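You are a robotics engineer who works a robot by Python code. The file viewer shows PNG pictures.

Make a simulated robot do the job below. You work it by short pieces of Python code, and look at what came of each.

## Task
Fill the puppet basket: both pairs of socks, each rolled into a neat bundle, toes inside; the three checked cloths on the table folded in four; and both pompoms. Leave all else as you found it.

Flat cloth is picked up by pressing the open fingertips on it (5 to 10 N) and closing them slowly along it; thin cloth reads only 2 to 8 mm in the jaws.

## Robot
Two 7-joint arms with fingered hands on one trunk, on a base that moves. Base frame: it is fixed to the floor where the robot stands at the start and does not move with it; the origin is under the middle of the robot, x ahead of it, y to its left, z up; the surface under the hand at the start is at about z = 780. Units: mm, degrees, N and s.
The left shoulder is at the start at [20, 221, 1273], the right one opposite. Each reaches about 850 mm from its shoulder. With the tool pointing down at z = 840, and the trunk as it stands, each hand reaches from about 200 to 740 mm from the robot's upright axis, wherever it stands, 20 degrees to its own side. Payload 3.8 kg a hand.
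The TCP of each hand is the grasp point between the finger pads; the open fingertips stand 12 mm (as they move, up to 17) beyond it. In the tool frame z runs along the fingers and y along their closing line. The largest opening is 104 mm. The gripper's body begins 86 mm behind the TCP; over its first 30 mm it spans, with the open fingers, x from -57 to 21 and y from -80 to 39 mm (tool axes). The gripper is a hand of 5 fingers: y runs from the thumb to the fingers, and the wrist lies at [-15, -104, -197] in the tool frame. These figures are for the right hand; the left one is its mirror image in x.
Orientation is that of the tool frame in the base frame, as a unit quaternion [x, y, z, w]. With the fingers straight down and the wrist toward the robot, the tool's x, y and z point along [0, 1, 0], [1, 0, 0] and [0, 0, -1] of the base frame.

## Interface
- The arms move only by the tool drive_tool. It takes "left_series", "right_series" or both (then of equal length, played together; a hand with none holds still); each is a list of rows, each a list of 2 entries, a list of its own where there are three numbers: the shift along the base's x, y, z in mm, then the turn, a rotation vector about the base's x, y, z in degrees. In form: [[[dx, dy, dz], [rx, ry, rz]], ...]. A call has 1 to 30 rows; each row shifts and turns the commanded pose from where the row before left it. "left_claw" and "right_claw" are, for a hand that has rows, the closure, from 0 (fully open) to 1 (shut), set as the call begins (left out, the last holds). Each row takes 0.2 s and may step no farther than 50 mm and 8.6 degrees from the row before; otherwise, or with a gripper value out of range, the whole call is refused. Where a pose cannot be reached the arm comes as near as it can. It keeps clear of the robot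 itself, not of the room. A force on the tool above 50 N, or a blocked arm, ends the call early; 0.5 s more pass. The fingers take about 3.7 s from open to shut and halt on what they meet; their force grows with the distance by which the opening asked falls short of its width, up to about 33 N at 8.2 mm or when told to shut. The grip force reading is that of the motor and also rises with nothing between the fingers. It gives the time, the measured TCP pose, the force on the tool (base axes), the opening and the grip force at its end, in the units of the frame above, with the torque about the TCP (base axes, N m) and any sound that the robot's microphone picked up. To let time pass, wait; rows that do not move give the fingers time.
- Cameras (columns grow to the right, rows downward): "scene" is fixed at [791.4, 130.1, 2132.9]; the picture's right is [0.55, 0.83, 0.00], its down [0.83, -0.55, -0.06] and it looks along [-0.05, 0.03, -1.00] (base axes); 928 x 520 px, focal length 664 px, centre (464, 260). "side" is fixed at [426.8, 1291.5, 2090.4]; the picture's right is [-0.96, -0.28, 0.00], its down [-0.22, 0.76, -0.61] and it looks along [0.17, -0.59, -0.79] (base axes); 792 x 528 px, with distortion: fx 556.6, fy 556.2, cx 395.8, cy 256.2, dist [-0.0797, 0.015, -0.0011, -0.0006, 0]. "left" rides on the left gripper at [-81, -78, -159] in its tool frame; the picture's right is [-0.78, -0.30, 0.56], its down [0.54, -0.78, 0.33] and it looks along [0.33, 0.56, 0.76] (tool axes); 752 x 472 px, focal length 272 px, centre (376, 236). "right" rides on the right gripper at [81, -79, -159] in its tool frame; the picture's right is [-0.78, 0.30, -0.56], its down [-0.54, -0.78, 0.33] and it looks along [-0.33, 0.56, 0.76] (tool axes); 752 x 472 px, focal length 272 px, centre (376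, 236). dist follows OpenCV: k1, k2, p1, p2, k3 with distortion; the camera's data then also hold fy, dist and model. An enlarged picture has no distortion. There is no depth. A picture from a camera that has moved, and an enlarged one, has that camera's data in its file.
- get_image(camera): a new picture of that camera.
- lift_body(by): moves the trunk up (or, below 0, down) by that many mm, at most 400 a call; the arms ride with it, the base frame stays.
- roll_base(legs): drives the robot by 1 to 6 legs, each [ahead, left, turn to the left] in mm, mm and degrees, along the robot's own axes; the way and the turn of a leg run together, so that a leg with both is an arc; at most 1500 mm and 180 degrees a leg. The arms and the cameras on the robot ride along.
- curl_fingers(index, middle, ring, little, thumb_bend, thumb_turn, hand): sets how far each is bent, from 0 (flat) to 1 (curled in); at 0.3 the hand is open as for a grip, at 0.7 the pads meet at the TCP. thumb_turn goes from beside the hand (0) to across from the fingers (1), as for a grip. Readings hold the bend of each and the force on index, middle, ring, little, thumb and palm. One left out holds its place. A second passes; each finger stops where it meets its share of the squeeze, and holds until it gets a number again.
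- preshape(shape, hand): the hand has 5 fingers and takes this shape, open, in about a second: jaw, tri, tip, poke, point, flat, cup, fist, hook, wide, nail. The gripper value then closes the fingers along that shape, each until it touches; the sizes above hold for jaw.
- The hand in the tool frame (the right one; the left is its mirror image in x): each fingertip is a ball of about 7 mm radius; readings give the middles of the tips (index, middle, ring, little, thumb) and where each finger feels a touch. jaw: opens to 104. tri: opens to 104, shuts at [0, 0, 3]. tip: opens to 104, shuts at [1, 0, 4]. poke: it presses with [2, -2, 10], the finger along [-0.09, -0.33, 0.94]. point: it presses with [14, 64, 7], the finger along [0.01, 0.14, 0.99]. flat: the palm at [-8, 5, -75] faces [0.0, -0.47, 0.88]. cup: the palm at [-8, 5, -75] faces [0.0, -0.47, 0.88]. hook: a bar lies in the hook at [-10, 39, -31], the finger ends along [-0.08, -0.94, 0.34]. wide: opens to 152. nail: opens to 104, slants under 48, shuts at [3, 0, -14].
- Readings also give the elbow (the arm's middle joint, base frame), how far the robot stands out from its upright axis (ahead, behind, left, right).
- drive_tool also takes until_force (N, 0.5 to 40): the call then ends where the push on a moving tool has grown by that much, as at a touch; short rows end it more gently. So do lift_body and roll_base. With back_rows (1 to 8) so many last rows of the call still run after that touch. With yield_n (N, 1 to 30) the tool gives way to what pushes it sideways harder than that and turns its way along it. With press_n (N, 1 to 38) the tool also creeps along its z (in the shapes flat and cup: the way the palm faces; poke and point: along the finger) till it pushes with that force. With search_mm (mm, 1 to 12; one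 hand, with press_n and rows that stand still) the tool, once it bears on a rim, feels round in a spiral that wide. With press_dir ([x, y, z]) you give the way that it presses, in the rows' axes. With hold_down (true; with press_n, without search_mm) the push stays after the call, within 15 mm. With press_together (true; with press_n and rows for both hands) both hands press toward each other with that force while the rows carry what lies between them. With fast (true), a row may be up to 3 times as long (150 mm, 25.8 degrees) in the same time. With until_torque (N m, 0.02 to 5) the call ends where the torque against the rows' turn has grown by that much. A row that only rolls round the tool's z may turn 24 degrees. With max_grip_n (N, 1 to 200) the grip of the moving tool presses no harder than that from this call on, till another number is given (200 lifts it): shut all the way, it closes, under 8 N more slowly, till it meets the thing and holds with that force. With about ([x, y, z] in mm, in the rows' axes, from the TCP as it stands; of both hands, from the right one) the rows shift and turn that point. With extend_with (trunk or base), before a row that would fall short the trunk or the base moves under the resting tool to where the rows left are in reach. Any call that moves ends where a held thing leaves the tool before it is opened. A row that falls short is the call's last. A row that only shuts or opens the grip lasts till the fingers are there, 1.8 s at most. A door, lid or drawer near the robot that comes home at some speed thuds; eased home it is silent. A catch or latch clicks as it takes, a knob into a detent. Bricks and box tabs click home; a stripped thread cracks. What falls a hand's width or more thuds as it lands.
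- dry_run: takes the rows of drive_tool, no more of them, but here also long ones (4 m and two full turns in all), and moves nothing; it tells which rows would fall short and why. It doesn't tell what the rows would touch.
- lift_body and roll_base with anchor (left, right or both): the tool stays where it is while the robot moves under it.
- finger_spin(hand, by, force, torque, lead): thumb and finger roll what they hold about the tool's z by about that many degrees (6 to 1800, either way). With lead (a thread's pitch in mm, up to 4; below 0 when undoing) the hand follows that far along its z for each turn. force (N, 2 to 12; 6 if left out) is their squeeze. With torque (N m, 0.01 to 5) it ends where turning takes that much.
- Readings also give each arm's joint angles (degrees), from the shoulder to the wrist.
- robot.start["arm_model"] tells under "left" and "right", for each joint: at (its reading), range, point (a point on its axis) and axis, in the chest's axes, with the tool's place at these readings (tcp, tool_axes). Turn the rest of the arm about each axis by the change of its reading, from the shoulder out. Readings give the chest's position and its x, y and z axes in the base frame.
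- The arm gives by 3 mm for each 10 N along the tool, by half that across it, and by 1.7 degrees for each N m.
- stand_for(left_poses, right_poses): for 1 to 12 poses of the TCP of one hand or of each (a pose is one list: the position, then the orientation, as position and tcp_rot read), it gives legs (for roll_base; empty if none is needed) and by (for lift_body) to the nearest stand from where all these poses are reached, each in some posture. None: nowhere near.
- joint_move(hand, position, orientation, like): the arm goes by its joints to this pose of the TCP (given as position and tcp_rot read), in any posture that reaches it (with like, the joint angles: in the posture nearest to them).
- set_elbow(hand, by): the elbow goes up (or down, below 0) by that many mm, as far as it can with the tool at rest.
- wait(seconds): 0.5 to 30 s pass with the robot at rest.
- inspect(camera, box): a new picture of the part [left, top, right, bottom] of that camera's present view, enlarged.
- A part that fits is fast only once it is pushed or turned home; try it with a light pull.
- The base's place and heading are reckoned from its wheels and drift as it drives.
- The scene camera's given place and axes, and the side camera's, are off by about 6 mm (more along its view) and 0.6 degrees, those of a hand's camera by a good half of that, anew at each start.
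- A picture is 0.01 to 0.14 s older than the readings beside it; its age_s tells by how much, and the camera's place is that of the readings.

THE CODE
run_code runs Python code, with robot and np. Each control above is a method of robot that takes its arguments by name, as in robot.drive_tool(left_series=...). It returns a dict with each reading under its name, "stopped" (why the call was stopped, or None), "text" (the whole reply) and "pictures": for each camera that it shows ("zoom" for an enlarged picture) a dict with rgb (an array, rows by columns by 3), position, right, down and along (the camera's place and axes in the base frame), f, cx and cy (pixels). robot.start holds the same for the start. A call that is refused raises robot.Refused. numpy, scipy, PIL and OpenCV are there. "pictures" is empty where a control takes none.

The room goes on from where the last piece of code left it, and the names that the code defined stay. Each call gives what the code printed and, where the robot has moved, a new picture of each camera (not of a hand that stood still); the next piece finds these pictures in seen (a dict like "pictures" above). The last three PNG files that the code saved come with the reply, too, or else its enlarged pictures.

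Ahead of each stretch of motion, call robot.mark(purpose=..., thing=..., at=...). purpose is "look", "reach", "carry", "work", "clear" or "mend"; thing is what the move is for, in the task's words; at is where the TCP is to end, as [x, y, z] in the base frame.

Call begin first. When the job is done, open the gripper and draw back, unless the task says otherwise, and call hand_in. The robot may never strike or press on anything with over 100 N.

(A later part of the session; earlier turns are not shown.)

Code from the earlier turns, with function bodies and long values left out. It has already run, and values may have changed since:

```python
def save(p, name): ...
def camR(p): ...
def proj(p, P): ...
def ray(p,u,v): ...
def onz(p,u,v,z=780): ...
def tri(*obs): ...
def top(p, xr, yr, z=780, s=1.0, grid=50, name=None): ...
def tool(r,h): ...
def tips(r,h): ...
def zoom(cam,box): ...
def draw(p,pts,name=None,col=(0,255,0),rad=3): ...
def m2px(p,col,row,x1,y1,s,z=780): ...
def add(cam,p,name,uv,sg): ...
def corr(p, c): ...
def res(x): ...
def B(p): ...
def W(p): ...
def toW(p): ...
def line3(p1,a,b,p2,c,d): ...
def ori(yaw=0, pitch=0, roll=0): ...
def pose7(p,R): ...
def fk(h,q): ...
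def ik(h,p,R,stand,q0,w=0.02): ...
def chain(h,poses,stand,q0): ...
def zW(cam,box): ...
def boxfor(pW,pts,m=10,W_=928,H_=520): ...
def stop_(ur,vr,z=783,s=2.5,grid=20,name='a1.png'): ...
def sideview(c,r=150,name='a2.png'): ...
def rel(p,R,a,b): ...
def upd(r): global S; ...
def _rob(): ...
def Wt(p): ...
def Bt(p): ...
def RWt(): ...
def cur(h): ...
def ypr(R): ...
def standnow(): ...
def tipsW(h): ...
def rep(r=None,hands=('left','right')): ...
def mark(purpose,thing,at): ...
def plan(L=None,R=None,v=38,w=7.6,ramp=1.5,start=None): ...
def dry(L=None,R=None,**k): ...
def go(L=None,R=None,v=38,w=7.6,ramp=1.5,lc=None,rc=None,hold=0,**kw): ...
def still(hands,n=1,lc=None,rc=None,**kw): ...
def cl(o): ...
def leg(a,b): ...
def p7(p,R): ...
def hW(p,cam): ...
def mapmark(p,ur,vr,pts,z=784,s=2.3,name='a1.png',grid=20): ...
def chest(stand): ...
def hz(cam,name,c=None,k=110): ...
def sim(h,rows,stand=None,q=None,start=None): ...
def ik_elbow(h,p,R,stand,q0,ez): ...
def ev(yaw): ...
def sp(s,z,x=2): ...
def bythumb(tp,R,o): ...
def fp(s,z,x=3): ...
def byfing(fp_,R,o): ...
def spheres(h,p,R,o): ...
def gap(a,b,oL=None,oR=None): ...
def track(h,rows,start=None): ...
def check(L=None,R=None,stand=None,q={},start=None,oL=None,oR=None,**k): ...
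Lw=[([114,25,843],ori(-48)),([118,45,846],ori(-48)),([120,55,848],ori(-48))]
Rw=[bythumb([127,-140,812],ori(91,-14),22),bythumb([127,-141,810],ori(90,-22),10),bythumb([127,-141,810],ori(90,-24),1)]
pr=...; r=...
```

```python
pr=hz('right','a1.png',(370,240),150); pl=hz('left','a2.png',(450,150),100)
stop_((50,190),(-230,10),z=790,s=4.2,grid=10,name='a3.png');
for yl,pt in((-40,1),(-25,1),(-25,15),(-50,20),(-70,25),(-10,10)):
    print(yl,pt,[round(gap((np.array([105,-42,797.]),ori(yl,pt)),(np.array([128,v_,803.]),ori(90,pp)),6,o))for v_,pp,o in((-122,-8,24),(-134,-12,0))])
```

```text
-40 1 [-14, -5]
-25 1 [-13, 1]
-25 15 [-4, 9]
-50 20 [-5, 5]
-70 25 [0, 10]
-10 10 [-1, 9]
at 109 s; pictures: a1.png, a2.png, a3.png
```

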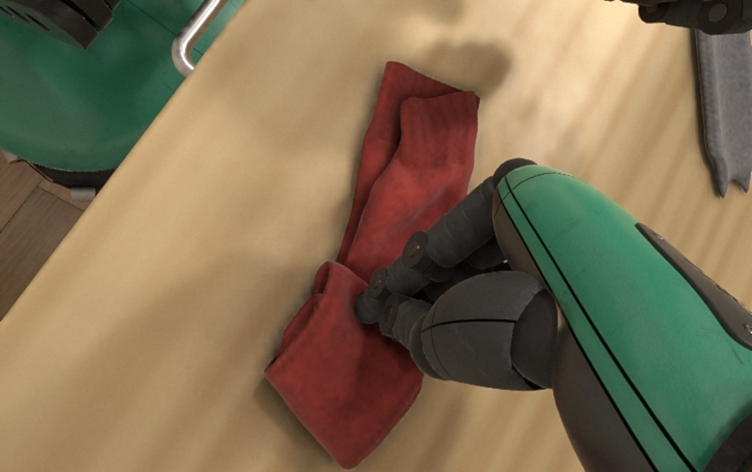

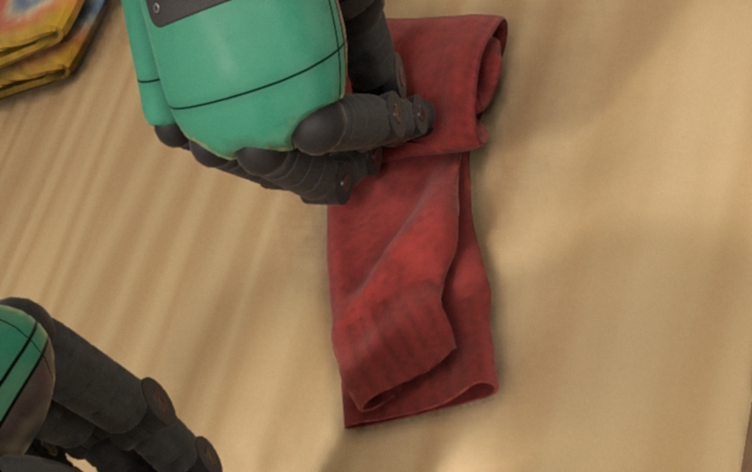

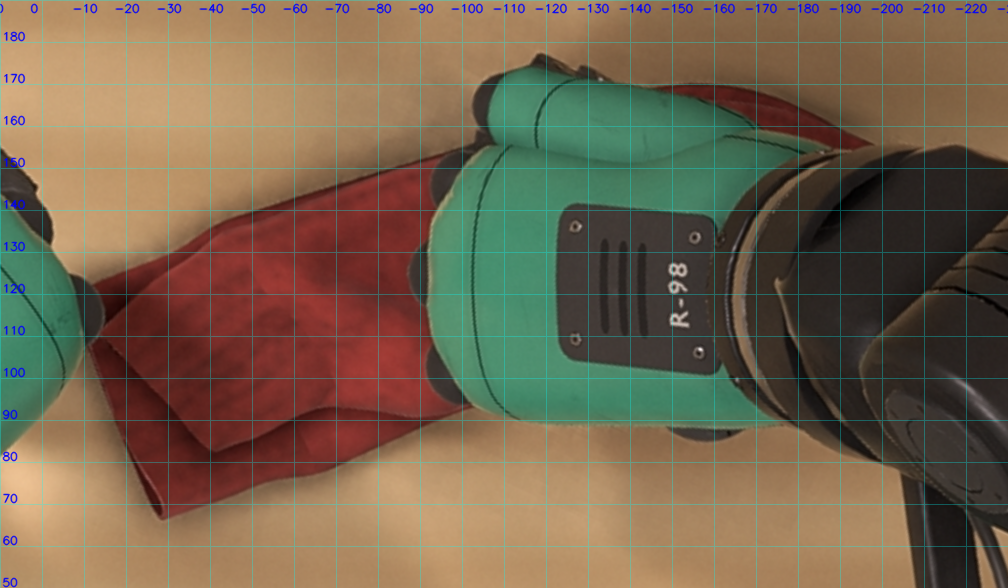

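```python
Rw=[bythumb([130,-140,817],ori(90,-16),12),bythumb([130,-145,812],ori(90,-7),25),bythumb([130,-145,801.5],ori(90,-6),25)]
Rc=[bythumb([130,-145,801.5],ori(90,-9),12),bythumb([130,-144,801.5],ori(90,-15),1)]
if check(None,Rw+Rc,v=10,w=4):
    mark('mend','red socks: tighten the first turn',Rc[-1][0])
    r=go(None,Rw,v=5,w=4,ramp=0.5,rc=cl(25)); rep(r,('right',)); print(tipsW('right').round(1))
    hz('left','a3.png',(440,120),70)
    r=go(None,Rc,v=3,w=2.5,ramp=0.5,rc=1,hold=2); rep(r,('right',)); print(tipsW('right').round(1))
    pr=hz('right','a1.png',(370,290),110); pl=hz('left','a2.png',(440,120),70)
```

```text
right 9 rows err 0.0 0.0 elbow v min -338.0 z min 986.0 wrist v min -208.0 z min 1010.0 cam z min 969.0   
   q min [ 28.  43. -37. 100.  63. -91. -63.] max [ 35.  45. -28. 104.  77. -83. -52.] end [ 31.  45. -32. 102.  69. -87. -58.]
hand gap 68
  > right joints allow a turn about the tool's z of: [180.0, -140.0]
  > stops so far: 1
right [ 129.7 -125.   802.9] ypr [90.3 -6.4 -0.2] open 24.3 grip 0.0 F [ 0.2 -0.1  1.4] ff [0.0, 0.1, 0.0, 0.0, 0.0, 0.0] elbow [-157. -338.  988.] q [ 28.  45. -28. 100.  77. -83. -63.]
t 110.4 stand [-3.0450e+02  7.9900e+01 -1.0000e-01  1.1834e+03]
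[[ 122.9 -106.6  796.8]
 [ 140.4 -107.3  796.9]
 [ 158.4 -105.3  800.6]
 [ 172.2 -102.1  812.2]
 [ 129.2 -145.2  802.2]]
  > right joints allow a turn about the tool's z of: [160.0, -140.0]
  > stops so far: 1
right [ 129.8 -135.3  802.7] ypr [ 89.9 -14.6   0.1] open 0.0 grip 33.6 F [0.  0.  1.5] ff [0.1, 0.0, 0.0, 0.1, 0.0, 0.0] elbow [-147. -336.  993.] q [ 31.  45. -32. 102.  70. -86. -58.]
t 112.4 stand [-3.0450e+02  7.9900e+01 -1.0000e-01  1.1834e+03]
[[ 123.7 -134.1  798.1]
 [ 139.5 -133.6  797.2]
 [ 157.9 -136.1  803.1]
 [ 173.3 -130.   813.7]
 [ 130.4 -143.7  801.3]]
at 113 s; pictures: scene, right, side, a3.png, a1.png, a2.png
```

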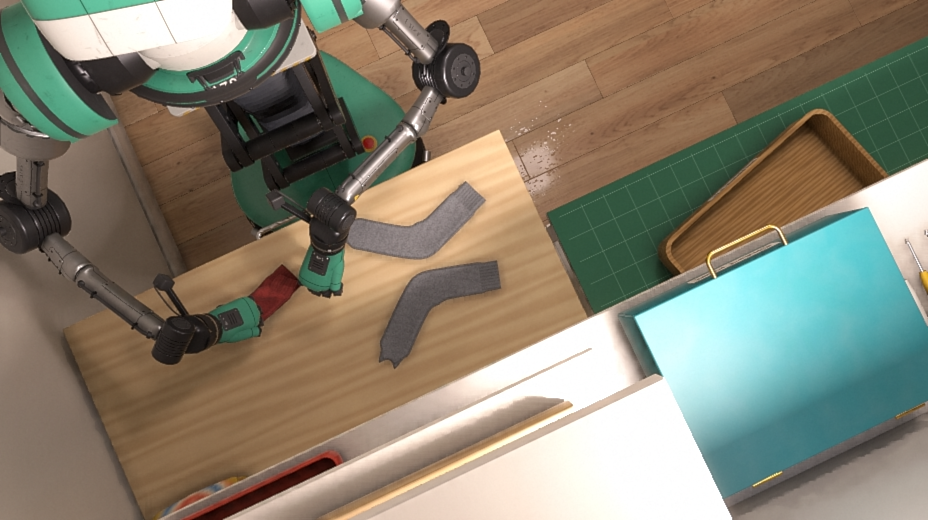

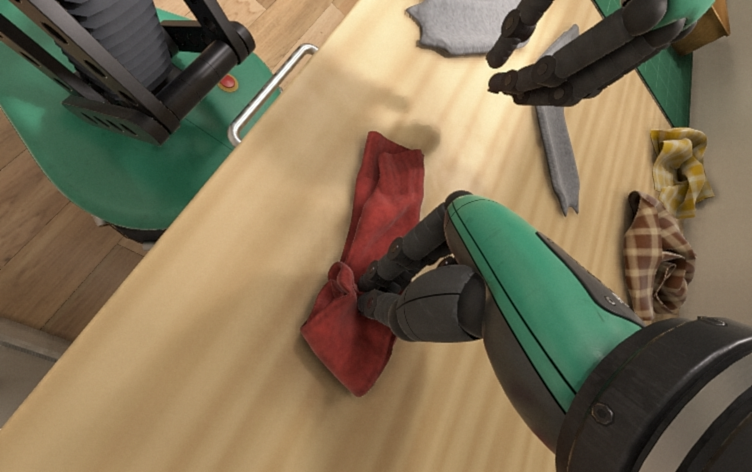

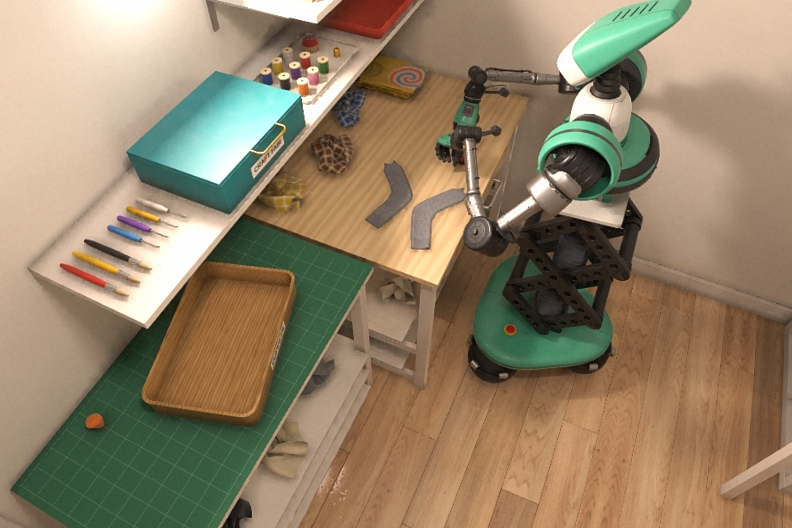

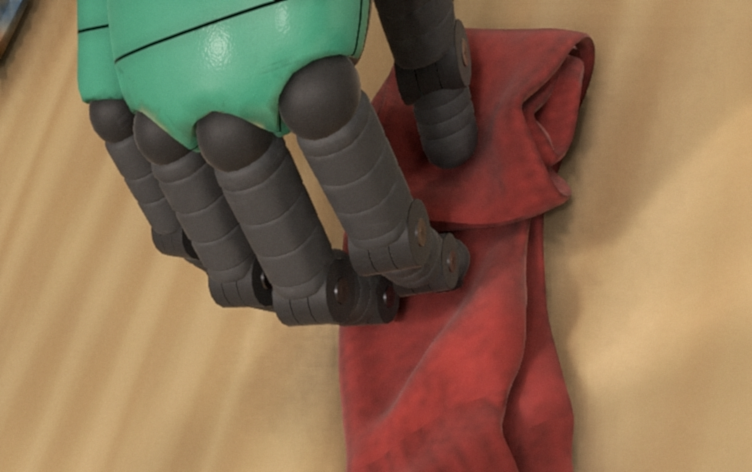

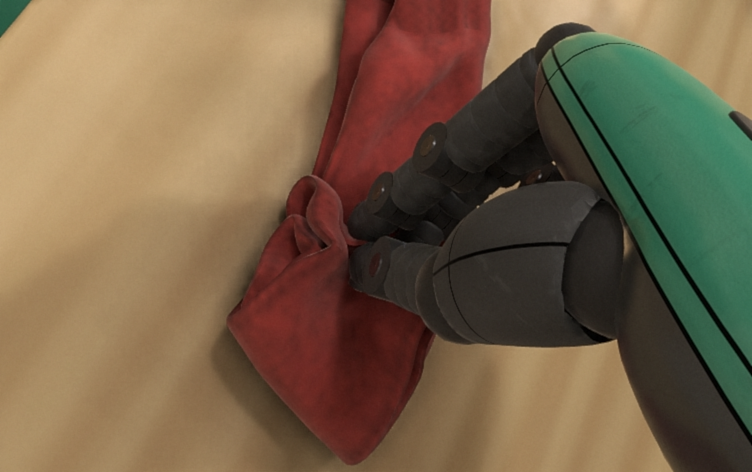

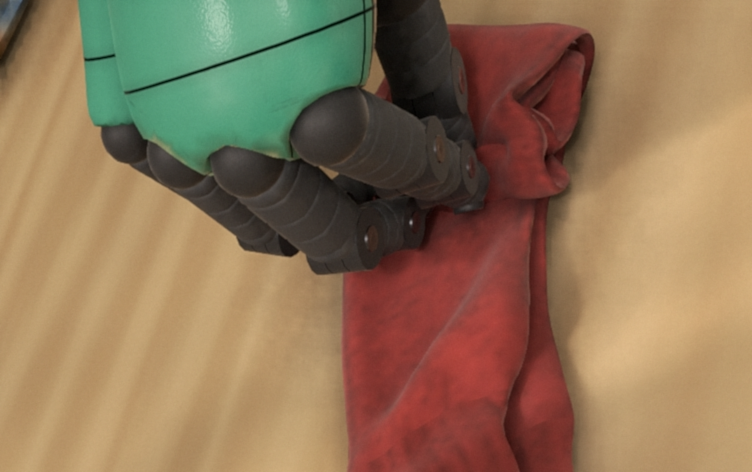

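```python
Rw=[([130,-140,812],ori(89,-17)),([127,-160,814],ori(84,-19)),([123,-181,812],ori(79,-20))]
if check(None,Rw,v=7):
    r=go(None,Rw,v=6); rep(r,('right',)); print(tipsW('right').round(1))
    pr=hz('right','a1.png',(370,280),110); pl=hz('left','a2.png',(440,110),70)
    mapmark(pr,(60,200),(-260,-100),tipsW('right'),z=795,s=5.5,name='a3.png',grid=10)
```

```text
right 9 rows err 0.0 0.0 elbow v min -358.0 z min 993.0 wrist v min -214.0 z min 1023.0 cam z min 980.0   
   q min [ 28.  45. -33. 102.  67. -88. -57.] max [ 32.  51. -29. 105.  69. -86. -48.] end [ 28.  51. -29. 105.  67. -86. -48.]
hand gap 83
  > right joints allow a turn about the tool's z of: [180.0, -150.0]
  > stops so far: 1
right [ 122.6 -181.5  811. ] ypr [ 79.  -20.1   0.2] open 0.0 grip 33.4 F [0.4 0.1 0.4] ff [0.0, 0.0, 0.0, 0.0, 0.0, 0.1] elbow [-163. -358. 1008.] q [ 28.  51. -29. 105.  68. -86. -48.]
t 115.2 stand [-3.0450e+02  7.9900e+01 -1.0000e-01  1.1834e+03]
[[ 116.2 -177.4  806.3]
 [ 132.3 -182.2  805.3]
 [ 150.  -187.5  811.4]
 [ 165.8 -185.2  822.4]
 [ 121.7 -189.9  810.1]]
at 116 s; pictures: scene, right, side, a1.png, a2.png, a3.png
```

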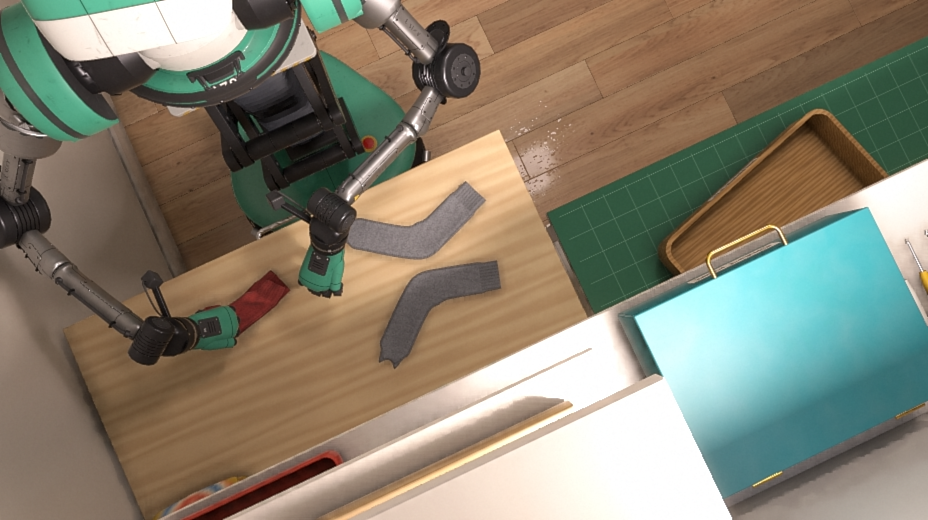

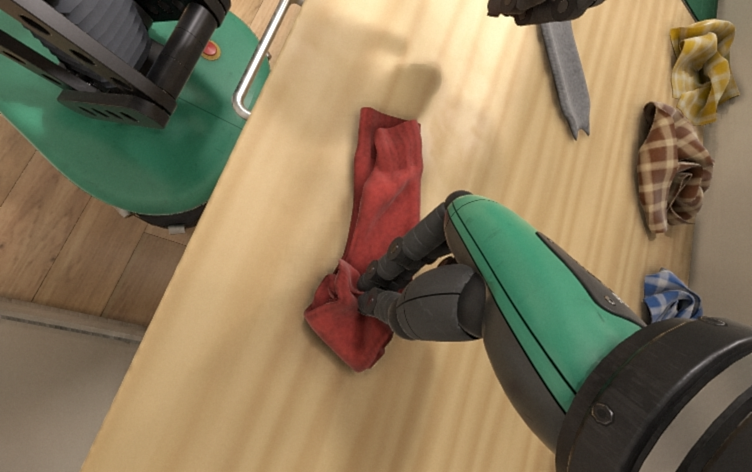

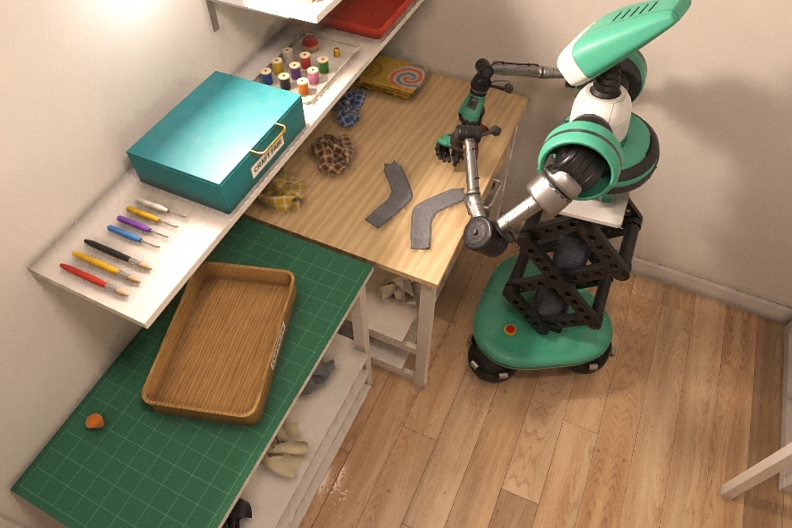

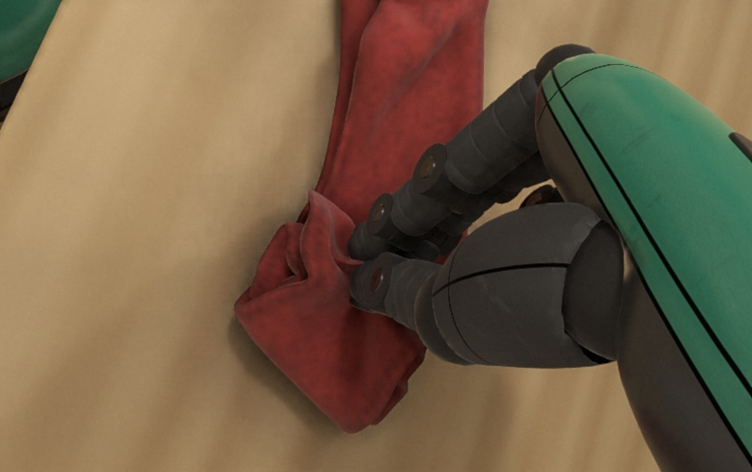

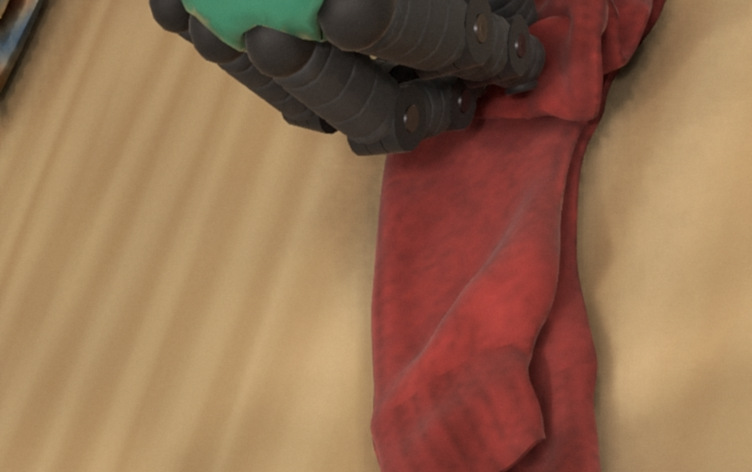

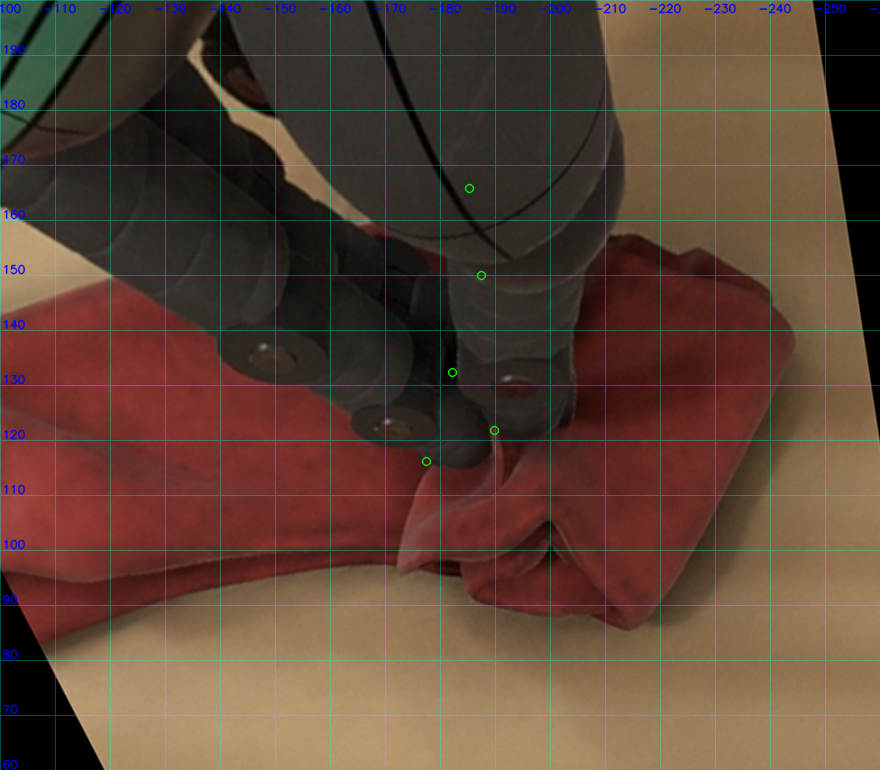

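```python
e,n_=ev(62); F=np.array([112,-230,0])
Rw=[bythumb([122,-190,812],ori(77,-8),20),bythumb([118,-204,826],ori(70,6),36),bythumb(fp(-8,818),ori(63,22),38),bythumb(fp(-11,790),ori(62,25),38)]
if check(None,Rw,v=12):
    mark('work','roll the red socks',Rw[-1][0])
    r=go(None,Rw,v=[4,10,12,12],w=[4,7,7,7] if False else 6,rc=cl(38)); rep(r,('right',)); print(tipsW('right').round(1))
    pr=hz('right','a1.png',(370,280),110); pl=hz('left','a2.png',(440,70),60)
```

```text
right 11 rows err 0.0 0.0 elbow v min -372.0 z min 968.0 wrist v min -382.0 z min 939.0 cam z min 915.0   
   q min [ -7.  43. -28.  96.  69. -85. -79.] max [ 27.  53.  11. 105. 104. -68. -49.] end [ -7.  43.  10.  96. 104. -68. -79.]
hand gap 122
  > right joints allow a turn about the tool's z of: [170.0, -130.0]
  > stops so far: 1
right [ 115.7 -217.5  804.3] ypr [61.8 25.  -0.2] open 38.4 grip 0.1 F [-0.1  0.3  0.4] ff [0.0, 0.0, 0.1, 0.1, 0.4, 0.0] elbow [-281. -352.  978.] q [ -8.  46.   9.  97. 107. -65. -80.]
t 118.2 stand [-3.0450e+02  7.9900e+01 -1.0000e-01  1.1834e+03]
[[ 123.2 -193.   811.4]
 [ 137.2 -200.3  811.2]
 [ 152.4 -209.4  815.4]
 [ 163.7 -219.   828.3]
 [ 104.9 -237.9  789.9]]
at 118 s; pictures: scene, right, side, a1.png, a2.png
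```

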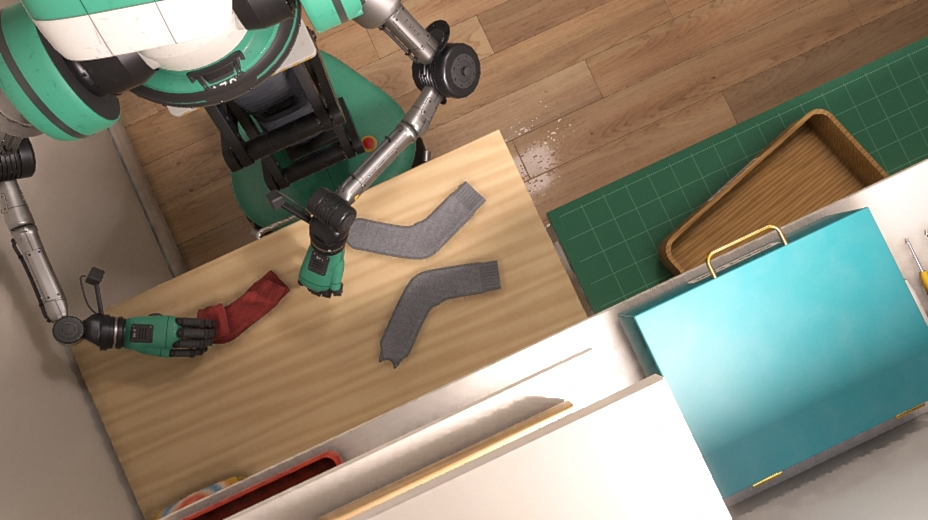

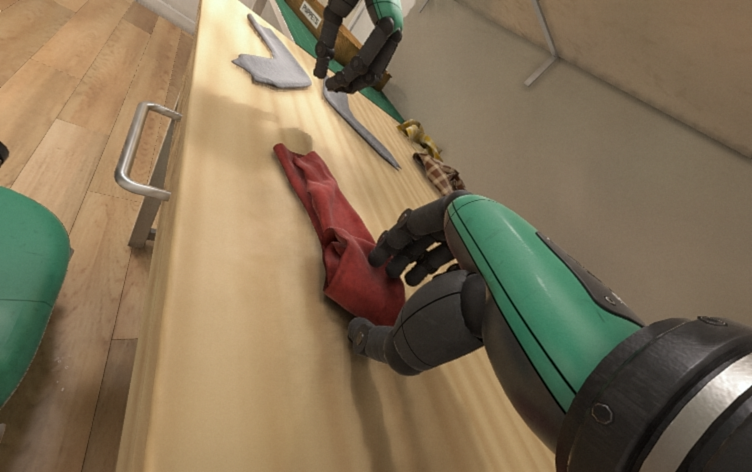

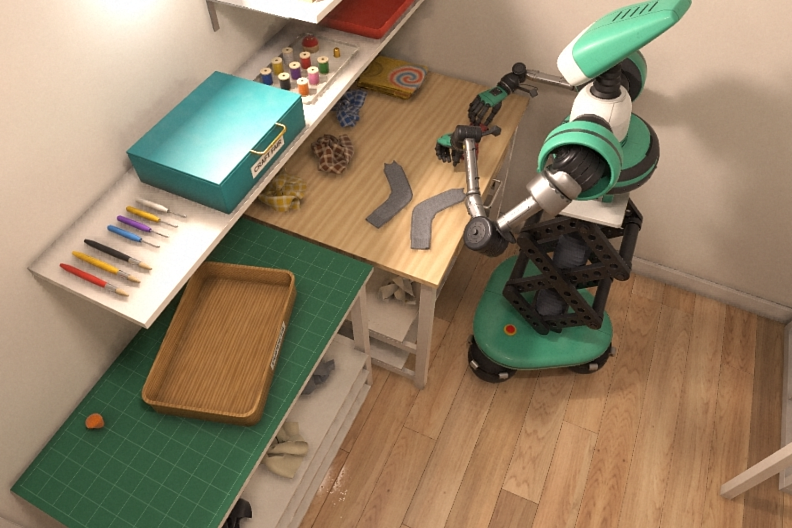

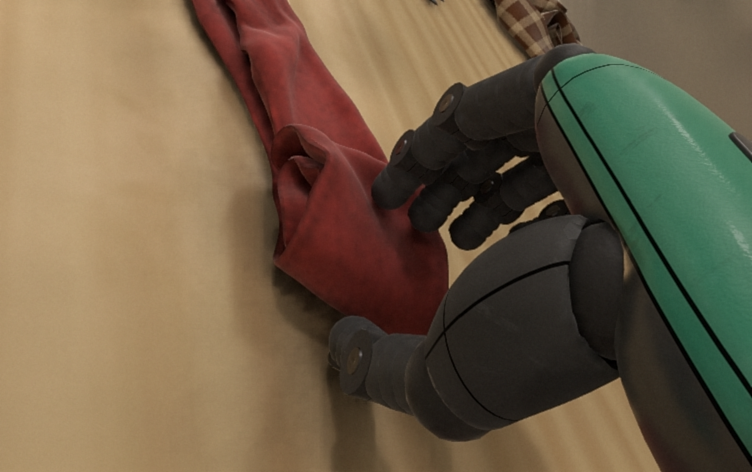

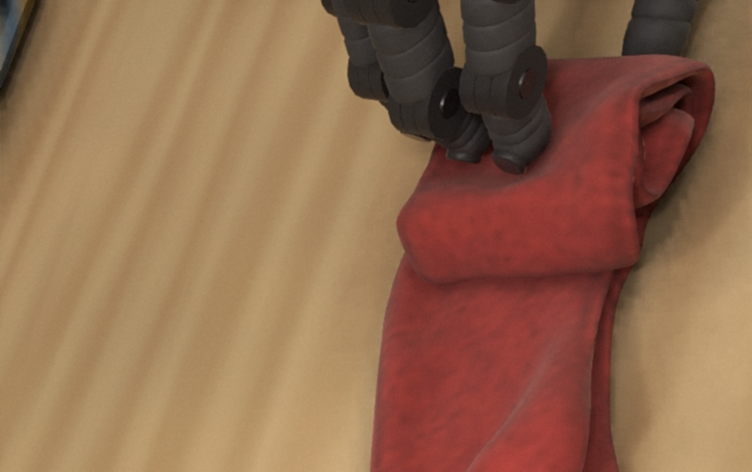

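```python
Rc=[bythumb(fp(12,790.5),ori(62,25),4)]
Rf=[([120,-206,822],ori(66,7)),([127,-184,843],ori(77,-15)),([127,-153,842],ori(90,-33)),([122,-126,824],ori(101,-45))]
Lw=[([124,70,850],ori(-48)),([132,100,853],ori(-50)),([140,130,856],ori(-52)),([145,150,858],ori(-54))]
if check(Lw,Rf,v=12,oR=3):
    r=go(None,Rc,v=1.3,ramp=0.5,rc=cl(2),hold=2); rep(r,('right',)); print(tipsW('right').round(1))
    hz('left','a3.png',(440,70),60)
    r=go(Lw,Rf,v=14,w=6); rep(r,('right',)); print(tipsW('right').round(1))
    pr=hz('right','a1.png',(370,290),110); pl=hz('left','a2.png',(410,90),60)
```

```text
left 13 rows err 0.0 0.0 elbow v min 420.0 z min 965.0 wrist v min 143.0 z min 1045.0 cam z min 1007.0   
   q min [ 39.  29. -55. 115.  35. -72.  -2.] max [ 40.  43. -46. 117.  55. -66.  16.] end [ 39.  43. -46. 116.  55. -66.  -2.]
right 13 rows err 0.0 0.0 elbow v min -381.0 z min 982.0 wrist v min -375.0 z min 949.0 cam z min 923.0   
   q min [  -7.   37.  -52.   98.   46. -105.  -77.] max [ 44.  56.   7. 107. 105. -64. -48.] end [  44.   37.  -52.  107.   46. -105.  -51.]
hand gap 122
  > right joints allow a turn about the tool's z of: [170.0, -130.0]
  > stops so far: 1
right [ 118.2 -211.9  799.8] ypr [62.2 25.1  0.2] open 0.0 grip 33.3 F [-0.5  0.7  5.6] ff [0.0, 0.1, 0.0, 0.0, 0.0, 0.1] elbow [-277. -350.  975.] q [ -6.  45.   7.  96. 106. -65. -80.]
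t 120.9 stand [-3.0450e+02  7.9900e+01 -1.0000e-01  1.1834e+03]
[[ 116.4 -203.3  797.8]
 [ 132.5 -213.7  798.1]
 [ 142.6 -225.6  799. ]
 [ 154.6 -234.7  811.8]
 [ 114.3 -219.1  792.6]]
  > left joints allow a turn about the tool's z of: [180.0, -90.0]
  > right joints allow a turn about the tool's z of: [190.0, -120.0]
  > stops so far: 1
right [ 121.7 -126.1  821.3] ypr [100.7 -45.1  -0.3] open 0.0 grip 32.9 F [ 0.2 -0.5  0.2] ff [0.0, 0.0, 0.0, 0.0, 0.0, 0.1] elbow [ -95. -303. 1000.] q [  45.   38.  -53.  107.   47. -104.  -50.]
t 124.9 stand [-3.0450e+02  7.9900e+01 -1.0000e-01  1.1834e+03]
[[ 115.1 -127.5  814.2]
 [ 132.7 -126.1  817.3]
 [ 149.3 -121.7  821.9]
 [ 161.7 -107.8  828.7]
 [ 121.4 -135.9  825.9]]
at 125 s; pictures: scene, right, left, side, a3.png, a1.png, a2.png
```

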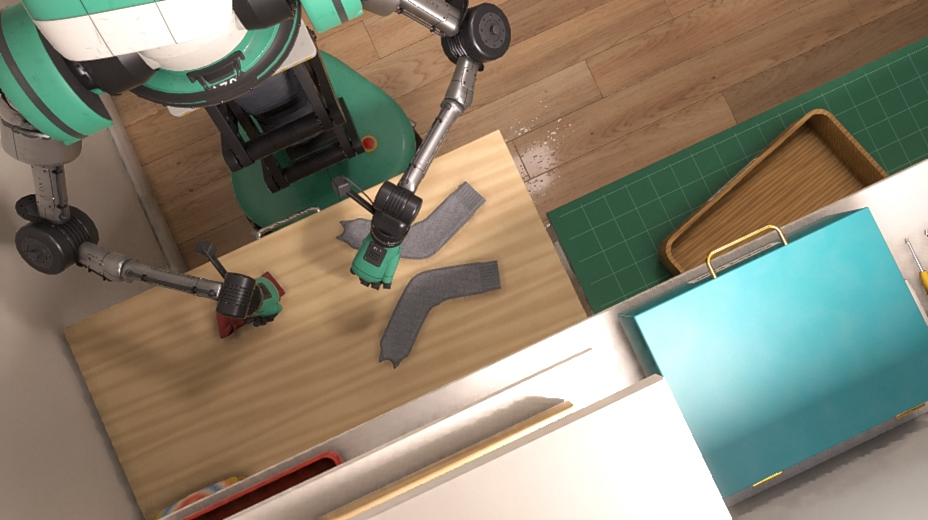

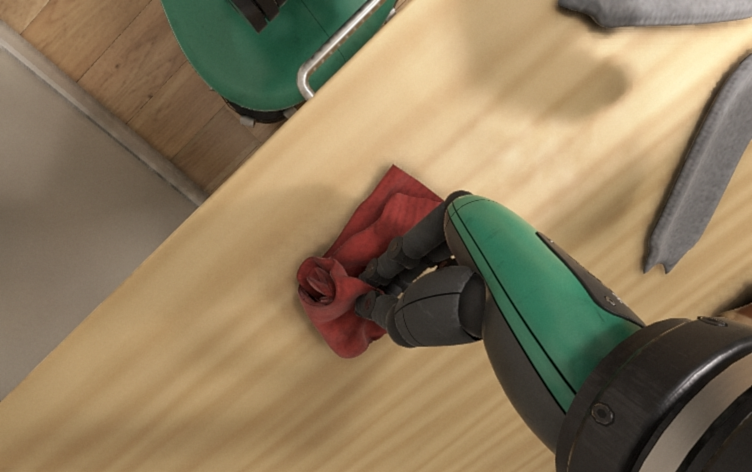

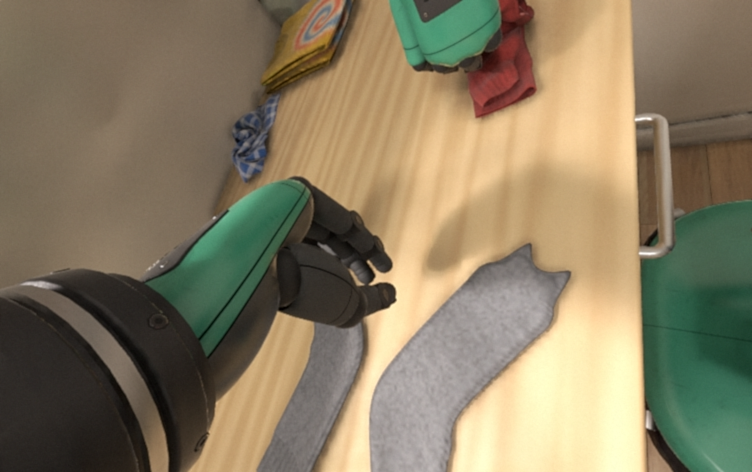

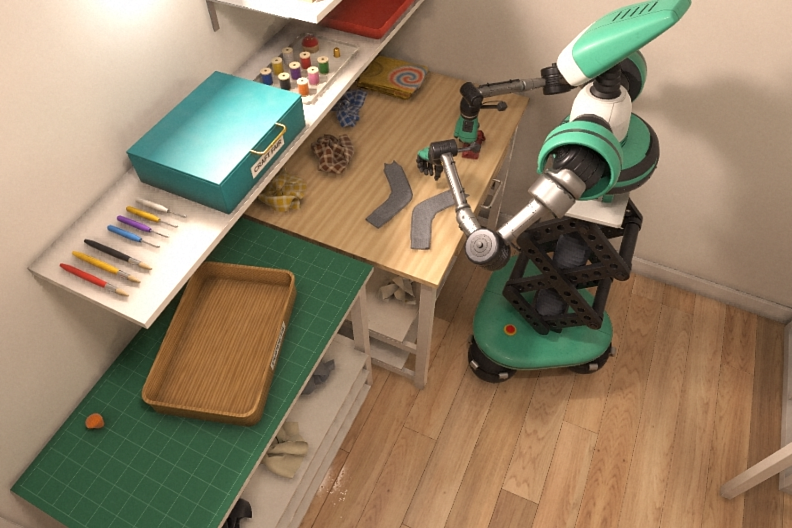

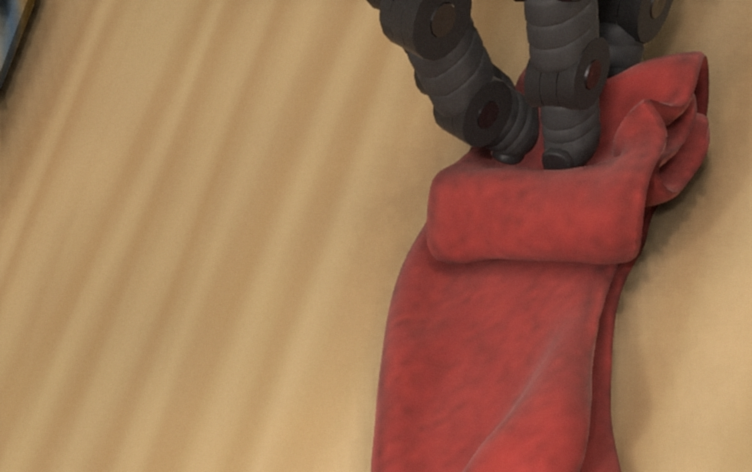

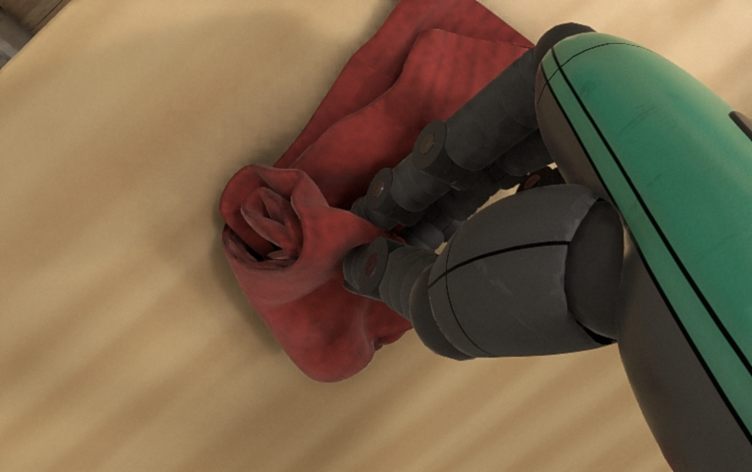

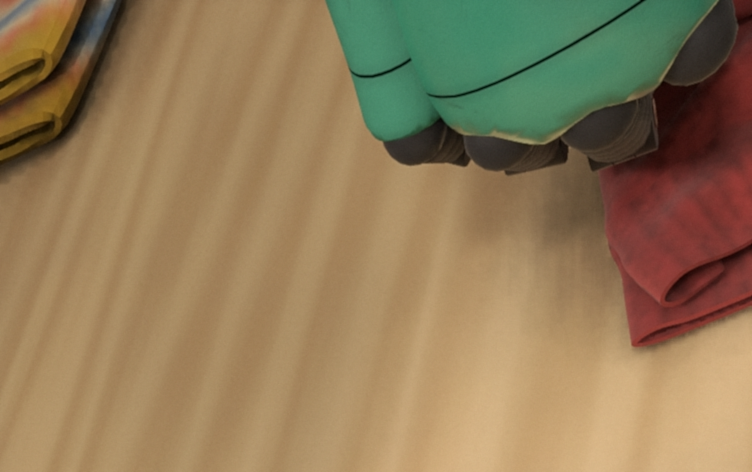

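```python
Rw=[bythumb([121,-133,826],ori(101,-28),12),bythumb([120,-130,821],ori(101,-5),32)]
if check(None,Rw,v=10,w=6):
    r=go(None,Rw,v=10,w=6,ramp=0.5,rc=cl(36)); rep(r,('right',)); print(tipsW('right').round(1))
    pr=hz('right','a1.png',(370,290),120); stop_((40,200),(-230,10),z=795,s=4,grid=10,name='a2.png')
    mapmark(pr,(50,190),(-210,-30),tipsW('right'),z=800,s=5,name='a3.png',grid=10)
```

```text
right 9 rows err 0.0 0.0 elbow v min -336.0 z min 992.0 wrist v min -189.0 z min 1028.0 cam z min 987.0   
   q min [  31.   39.  -52.  102.   48. -103.  -68.] max [ 44.  45. -31. 107.  81. -88. -50.] end [ 31.  45. -31. 102.  81. -88. -68.]
hand gap 125
  > right joints allow a turn about the tool's z of: [190.0, -140.0]
  > stops so far: 1
right [ 115.8 -106.9  821.5] ypr [ 1.013e+02 -5.000e+00  1.000e-01] open 38.0 grip 0.1 F [0.1 0.3 0. ] ff [0.0, 0.1, 0.0, 0.0, 0.0, 0.0] elbow [-145. -337.  995.] q [ 32.  45. -32. 102.  81. -88. -69.]
t 127.1 stand [-3.0450e+02  7.9900e+01 -1.0000e-01  1.1834e+03]
[[ 104.9  -83.   814.8]
 [ 122.1  -80.7  814.6]
 [ 137.5  -76.1  819.1]
 [ 152.1  -70.8  830.5]
 [ 121.8 -132.8  820.4]]
at 127 s; pictures: scene, right, side, a1.png, a2.png, a3.png
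```

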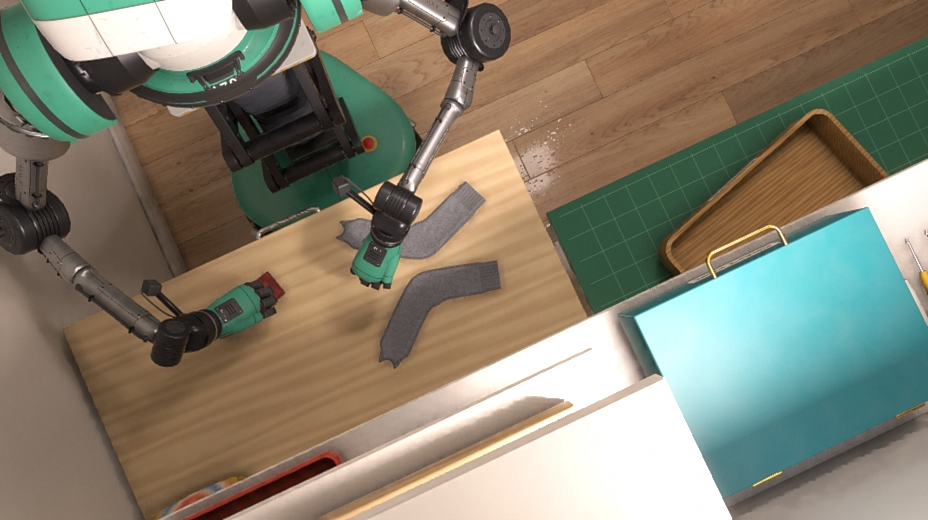

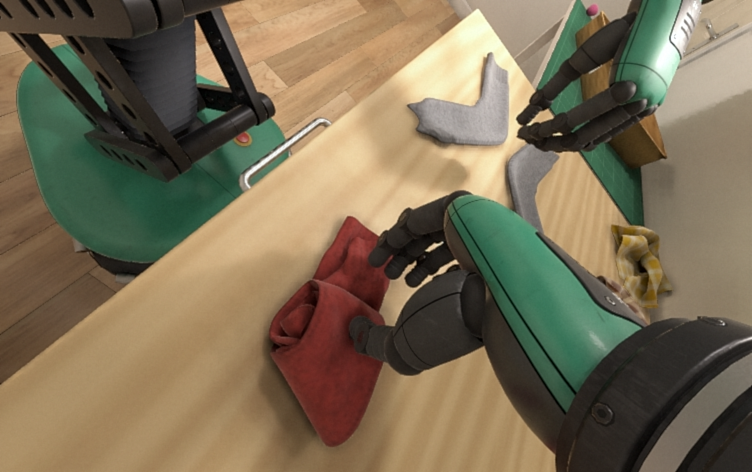

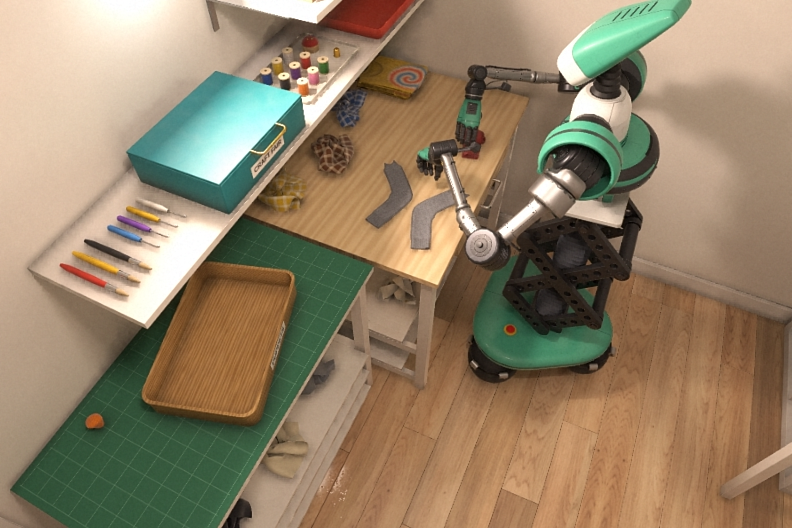

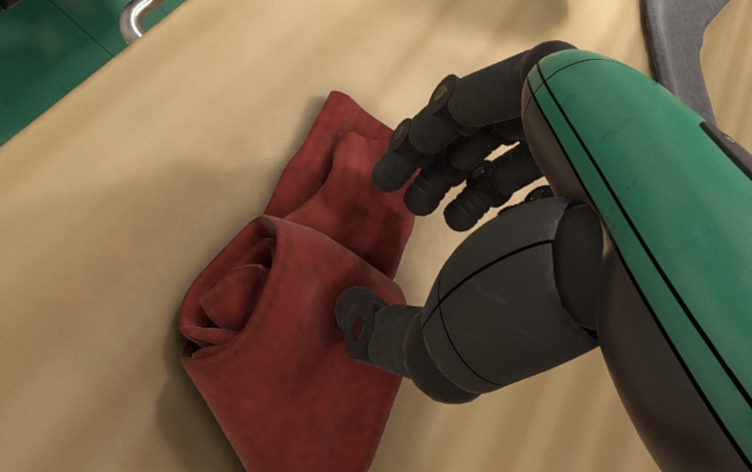

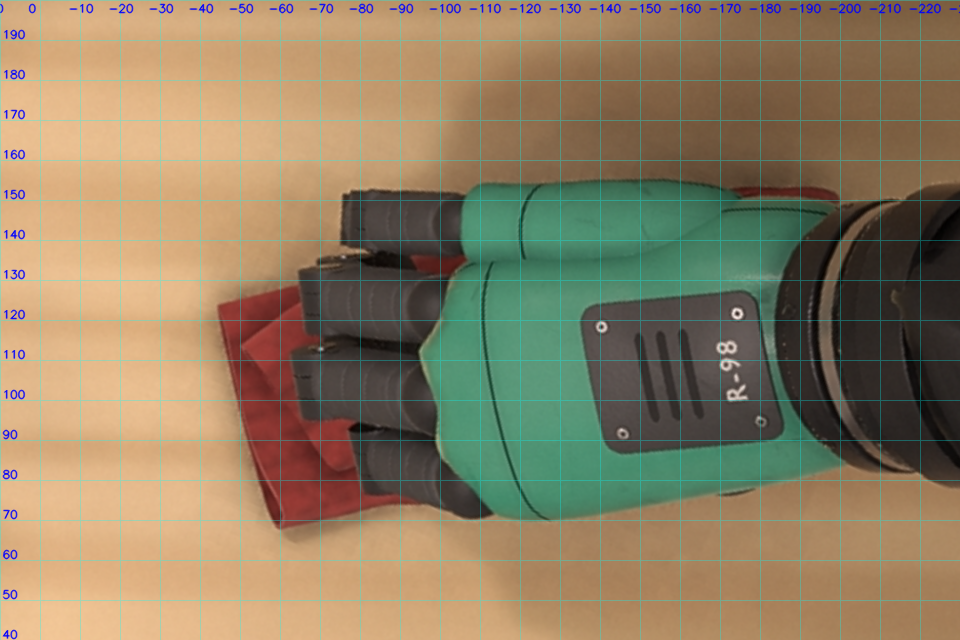

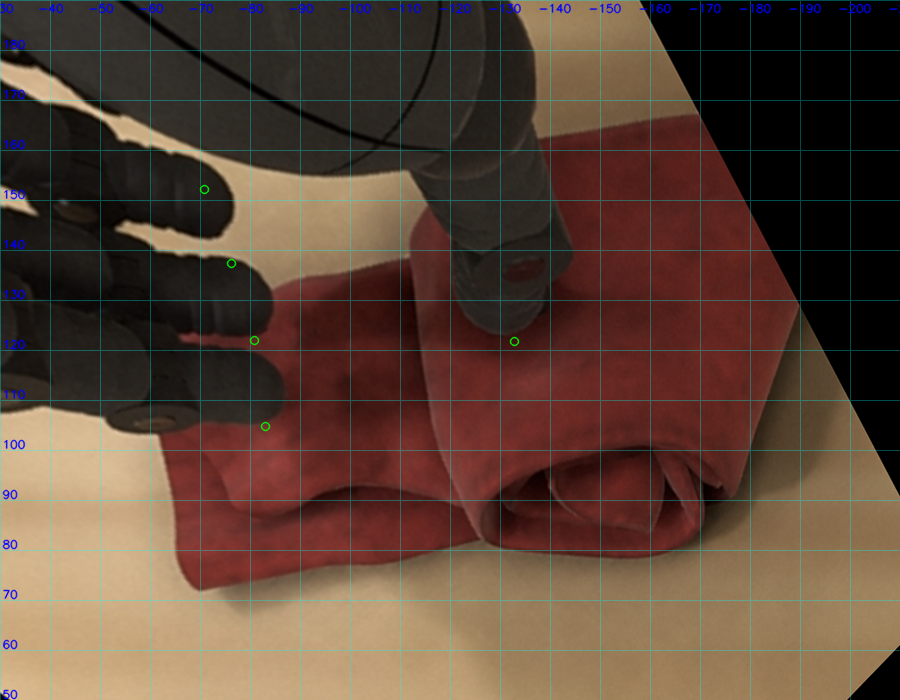

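```python
e,n_=ev(73); F=np.array([121,-188,0])
Rw=[bythumb([121,-140,836],ori(94,4),44),bythumb(fp(-8,824),ori(78,24),46),bythumb(fp(-12,790),ori(75,29),46)]
Rc=[bythumb(fp(16,790.5),ori(75,28),8)]
Rf=[([124,-158,826],ori(80,10)),([123,-130,850],ori(90,-12)),([113,-92,849],ori(101,-31)),([101,-56,827],ori(108,-45))]
if check(None,Rw+Rc+Rf,v=14,oR=10):
    r=go(None,Rw,v=14,w=7,rc=cl(46)); rep(r,('right',)); print(tipsW('right').round(1))
    hz('right','a3.png',(370,280),110)
    r=go(None,Rc,v=1.5,ramp=0.5,rc=cl(5),hold=2); rep(r,('right',)); print(tipsW('right').round(1))
    pr=hz('right','a1.png',(370,290),110); sideview([115,-140,800],90,'a2.png')
```

```text
right 23 rows err 0.0 0.0 elbow v min -362.0 z min 965.0 wrist v min -359.0 z min 924.0 cam z min 902.0   
   q min [   4.   30.  -59.   90.   45. -108.  -86.] max [ 47.  51.  -2. 110. 110. -72. -47.] end [  47.   30.  -59.  108.   45. -108.  -47.]
hand gap 67
  > right joints allow a turn about the tool's z of: [50.0, -110.0]
  > stops so far: 1
right [ 121.2 -174.1  807.5] ypr [74.5 28.9 -0. ] open 45.6 grip 0.2 F [0.2 0.4 0.4] ff [0.0, 0.0, 0.0, 0.0, 0.0, 0.1] elbow [-240. -347.  972.] q [  4.  45.  -2.  90. 111. -73. -86.]
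t 129.4 stand [-3.0450e+02  7.9900e+01 -1.0000e-01  1.1834e+03]
[[ 123.  -145.9  819. ]
 [ 139.2 -149.9  819.1]
 [ 155.6 -155.2  822.4]
 [ 168.8 -163.   834.4]
 [ 114.3 -199.3  789.8]]
  > right joints allow a turn about the tool's z of: [50.0, -110.0]
  > stops so far: 1
right [ 125.2 -163.7  800.6] ypr [75.1 28.4  0.1] open 4.9 grip 1.6 F [-0.1 -0.8  4.9] ff [0.1, 0.0, 0.0, 0.1, 0.0, 0.0] elbow [-234. -345.  970.] q [  5.  45.  -5.  90. 111. -72. -86.]
t 132.4 stand [-3.0450e+02  7.9900e+01 -1.0000e-01  1.1827e+03]
[[ 122.7 -152.6  801.5]
 [ 138.3 -156.   802.2]
 [ 153.  -167.3  801.4]
 [ 166.4 -175.6  813.1]
 [ 122.6 -170.9  792.3]]
at 132 s; pictures: scene, right, side, a3.png, a1.png, a2.png
```

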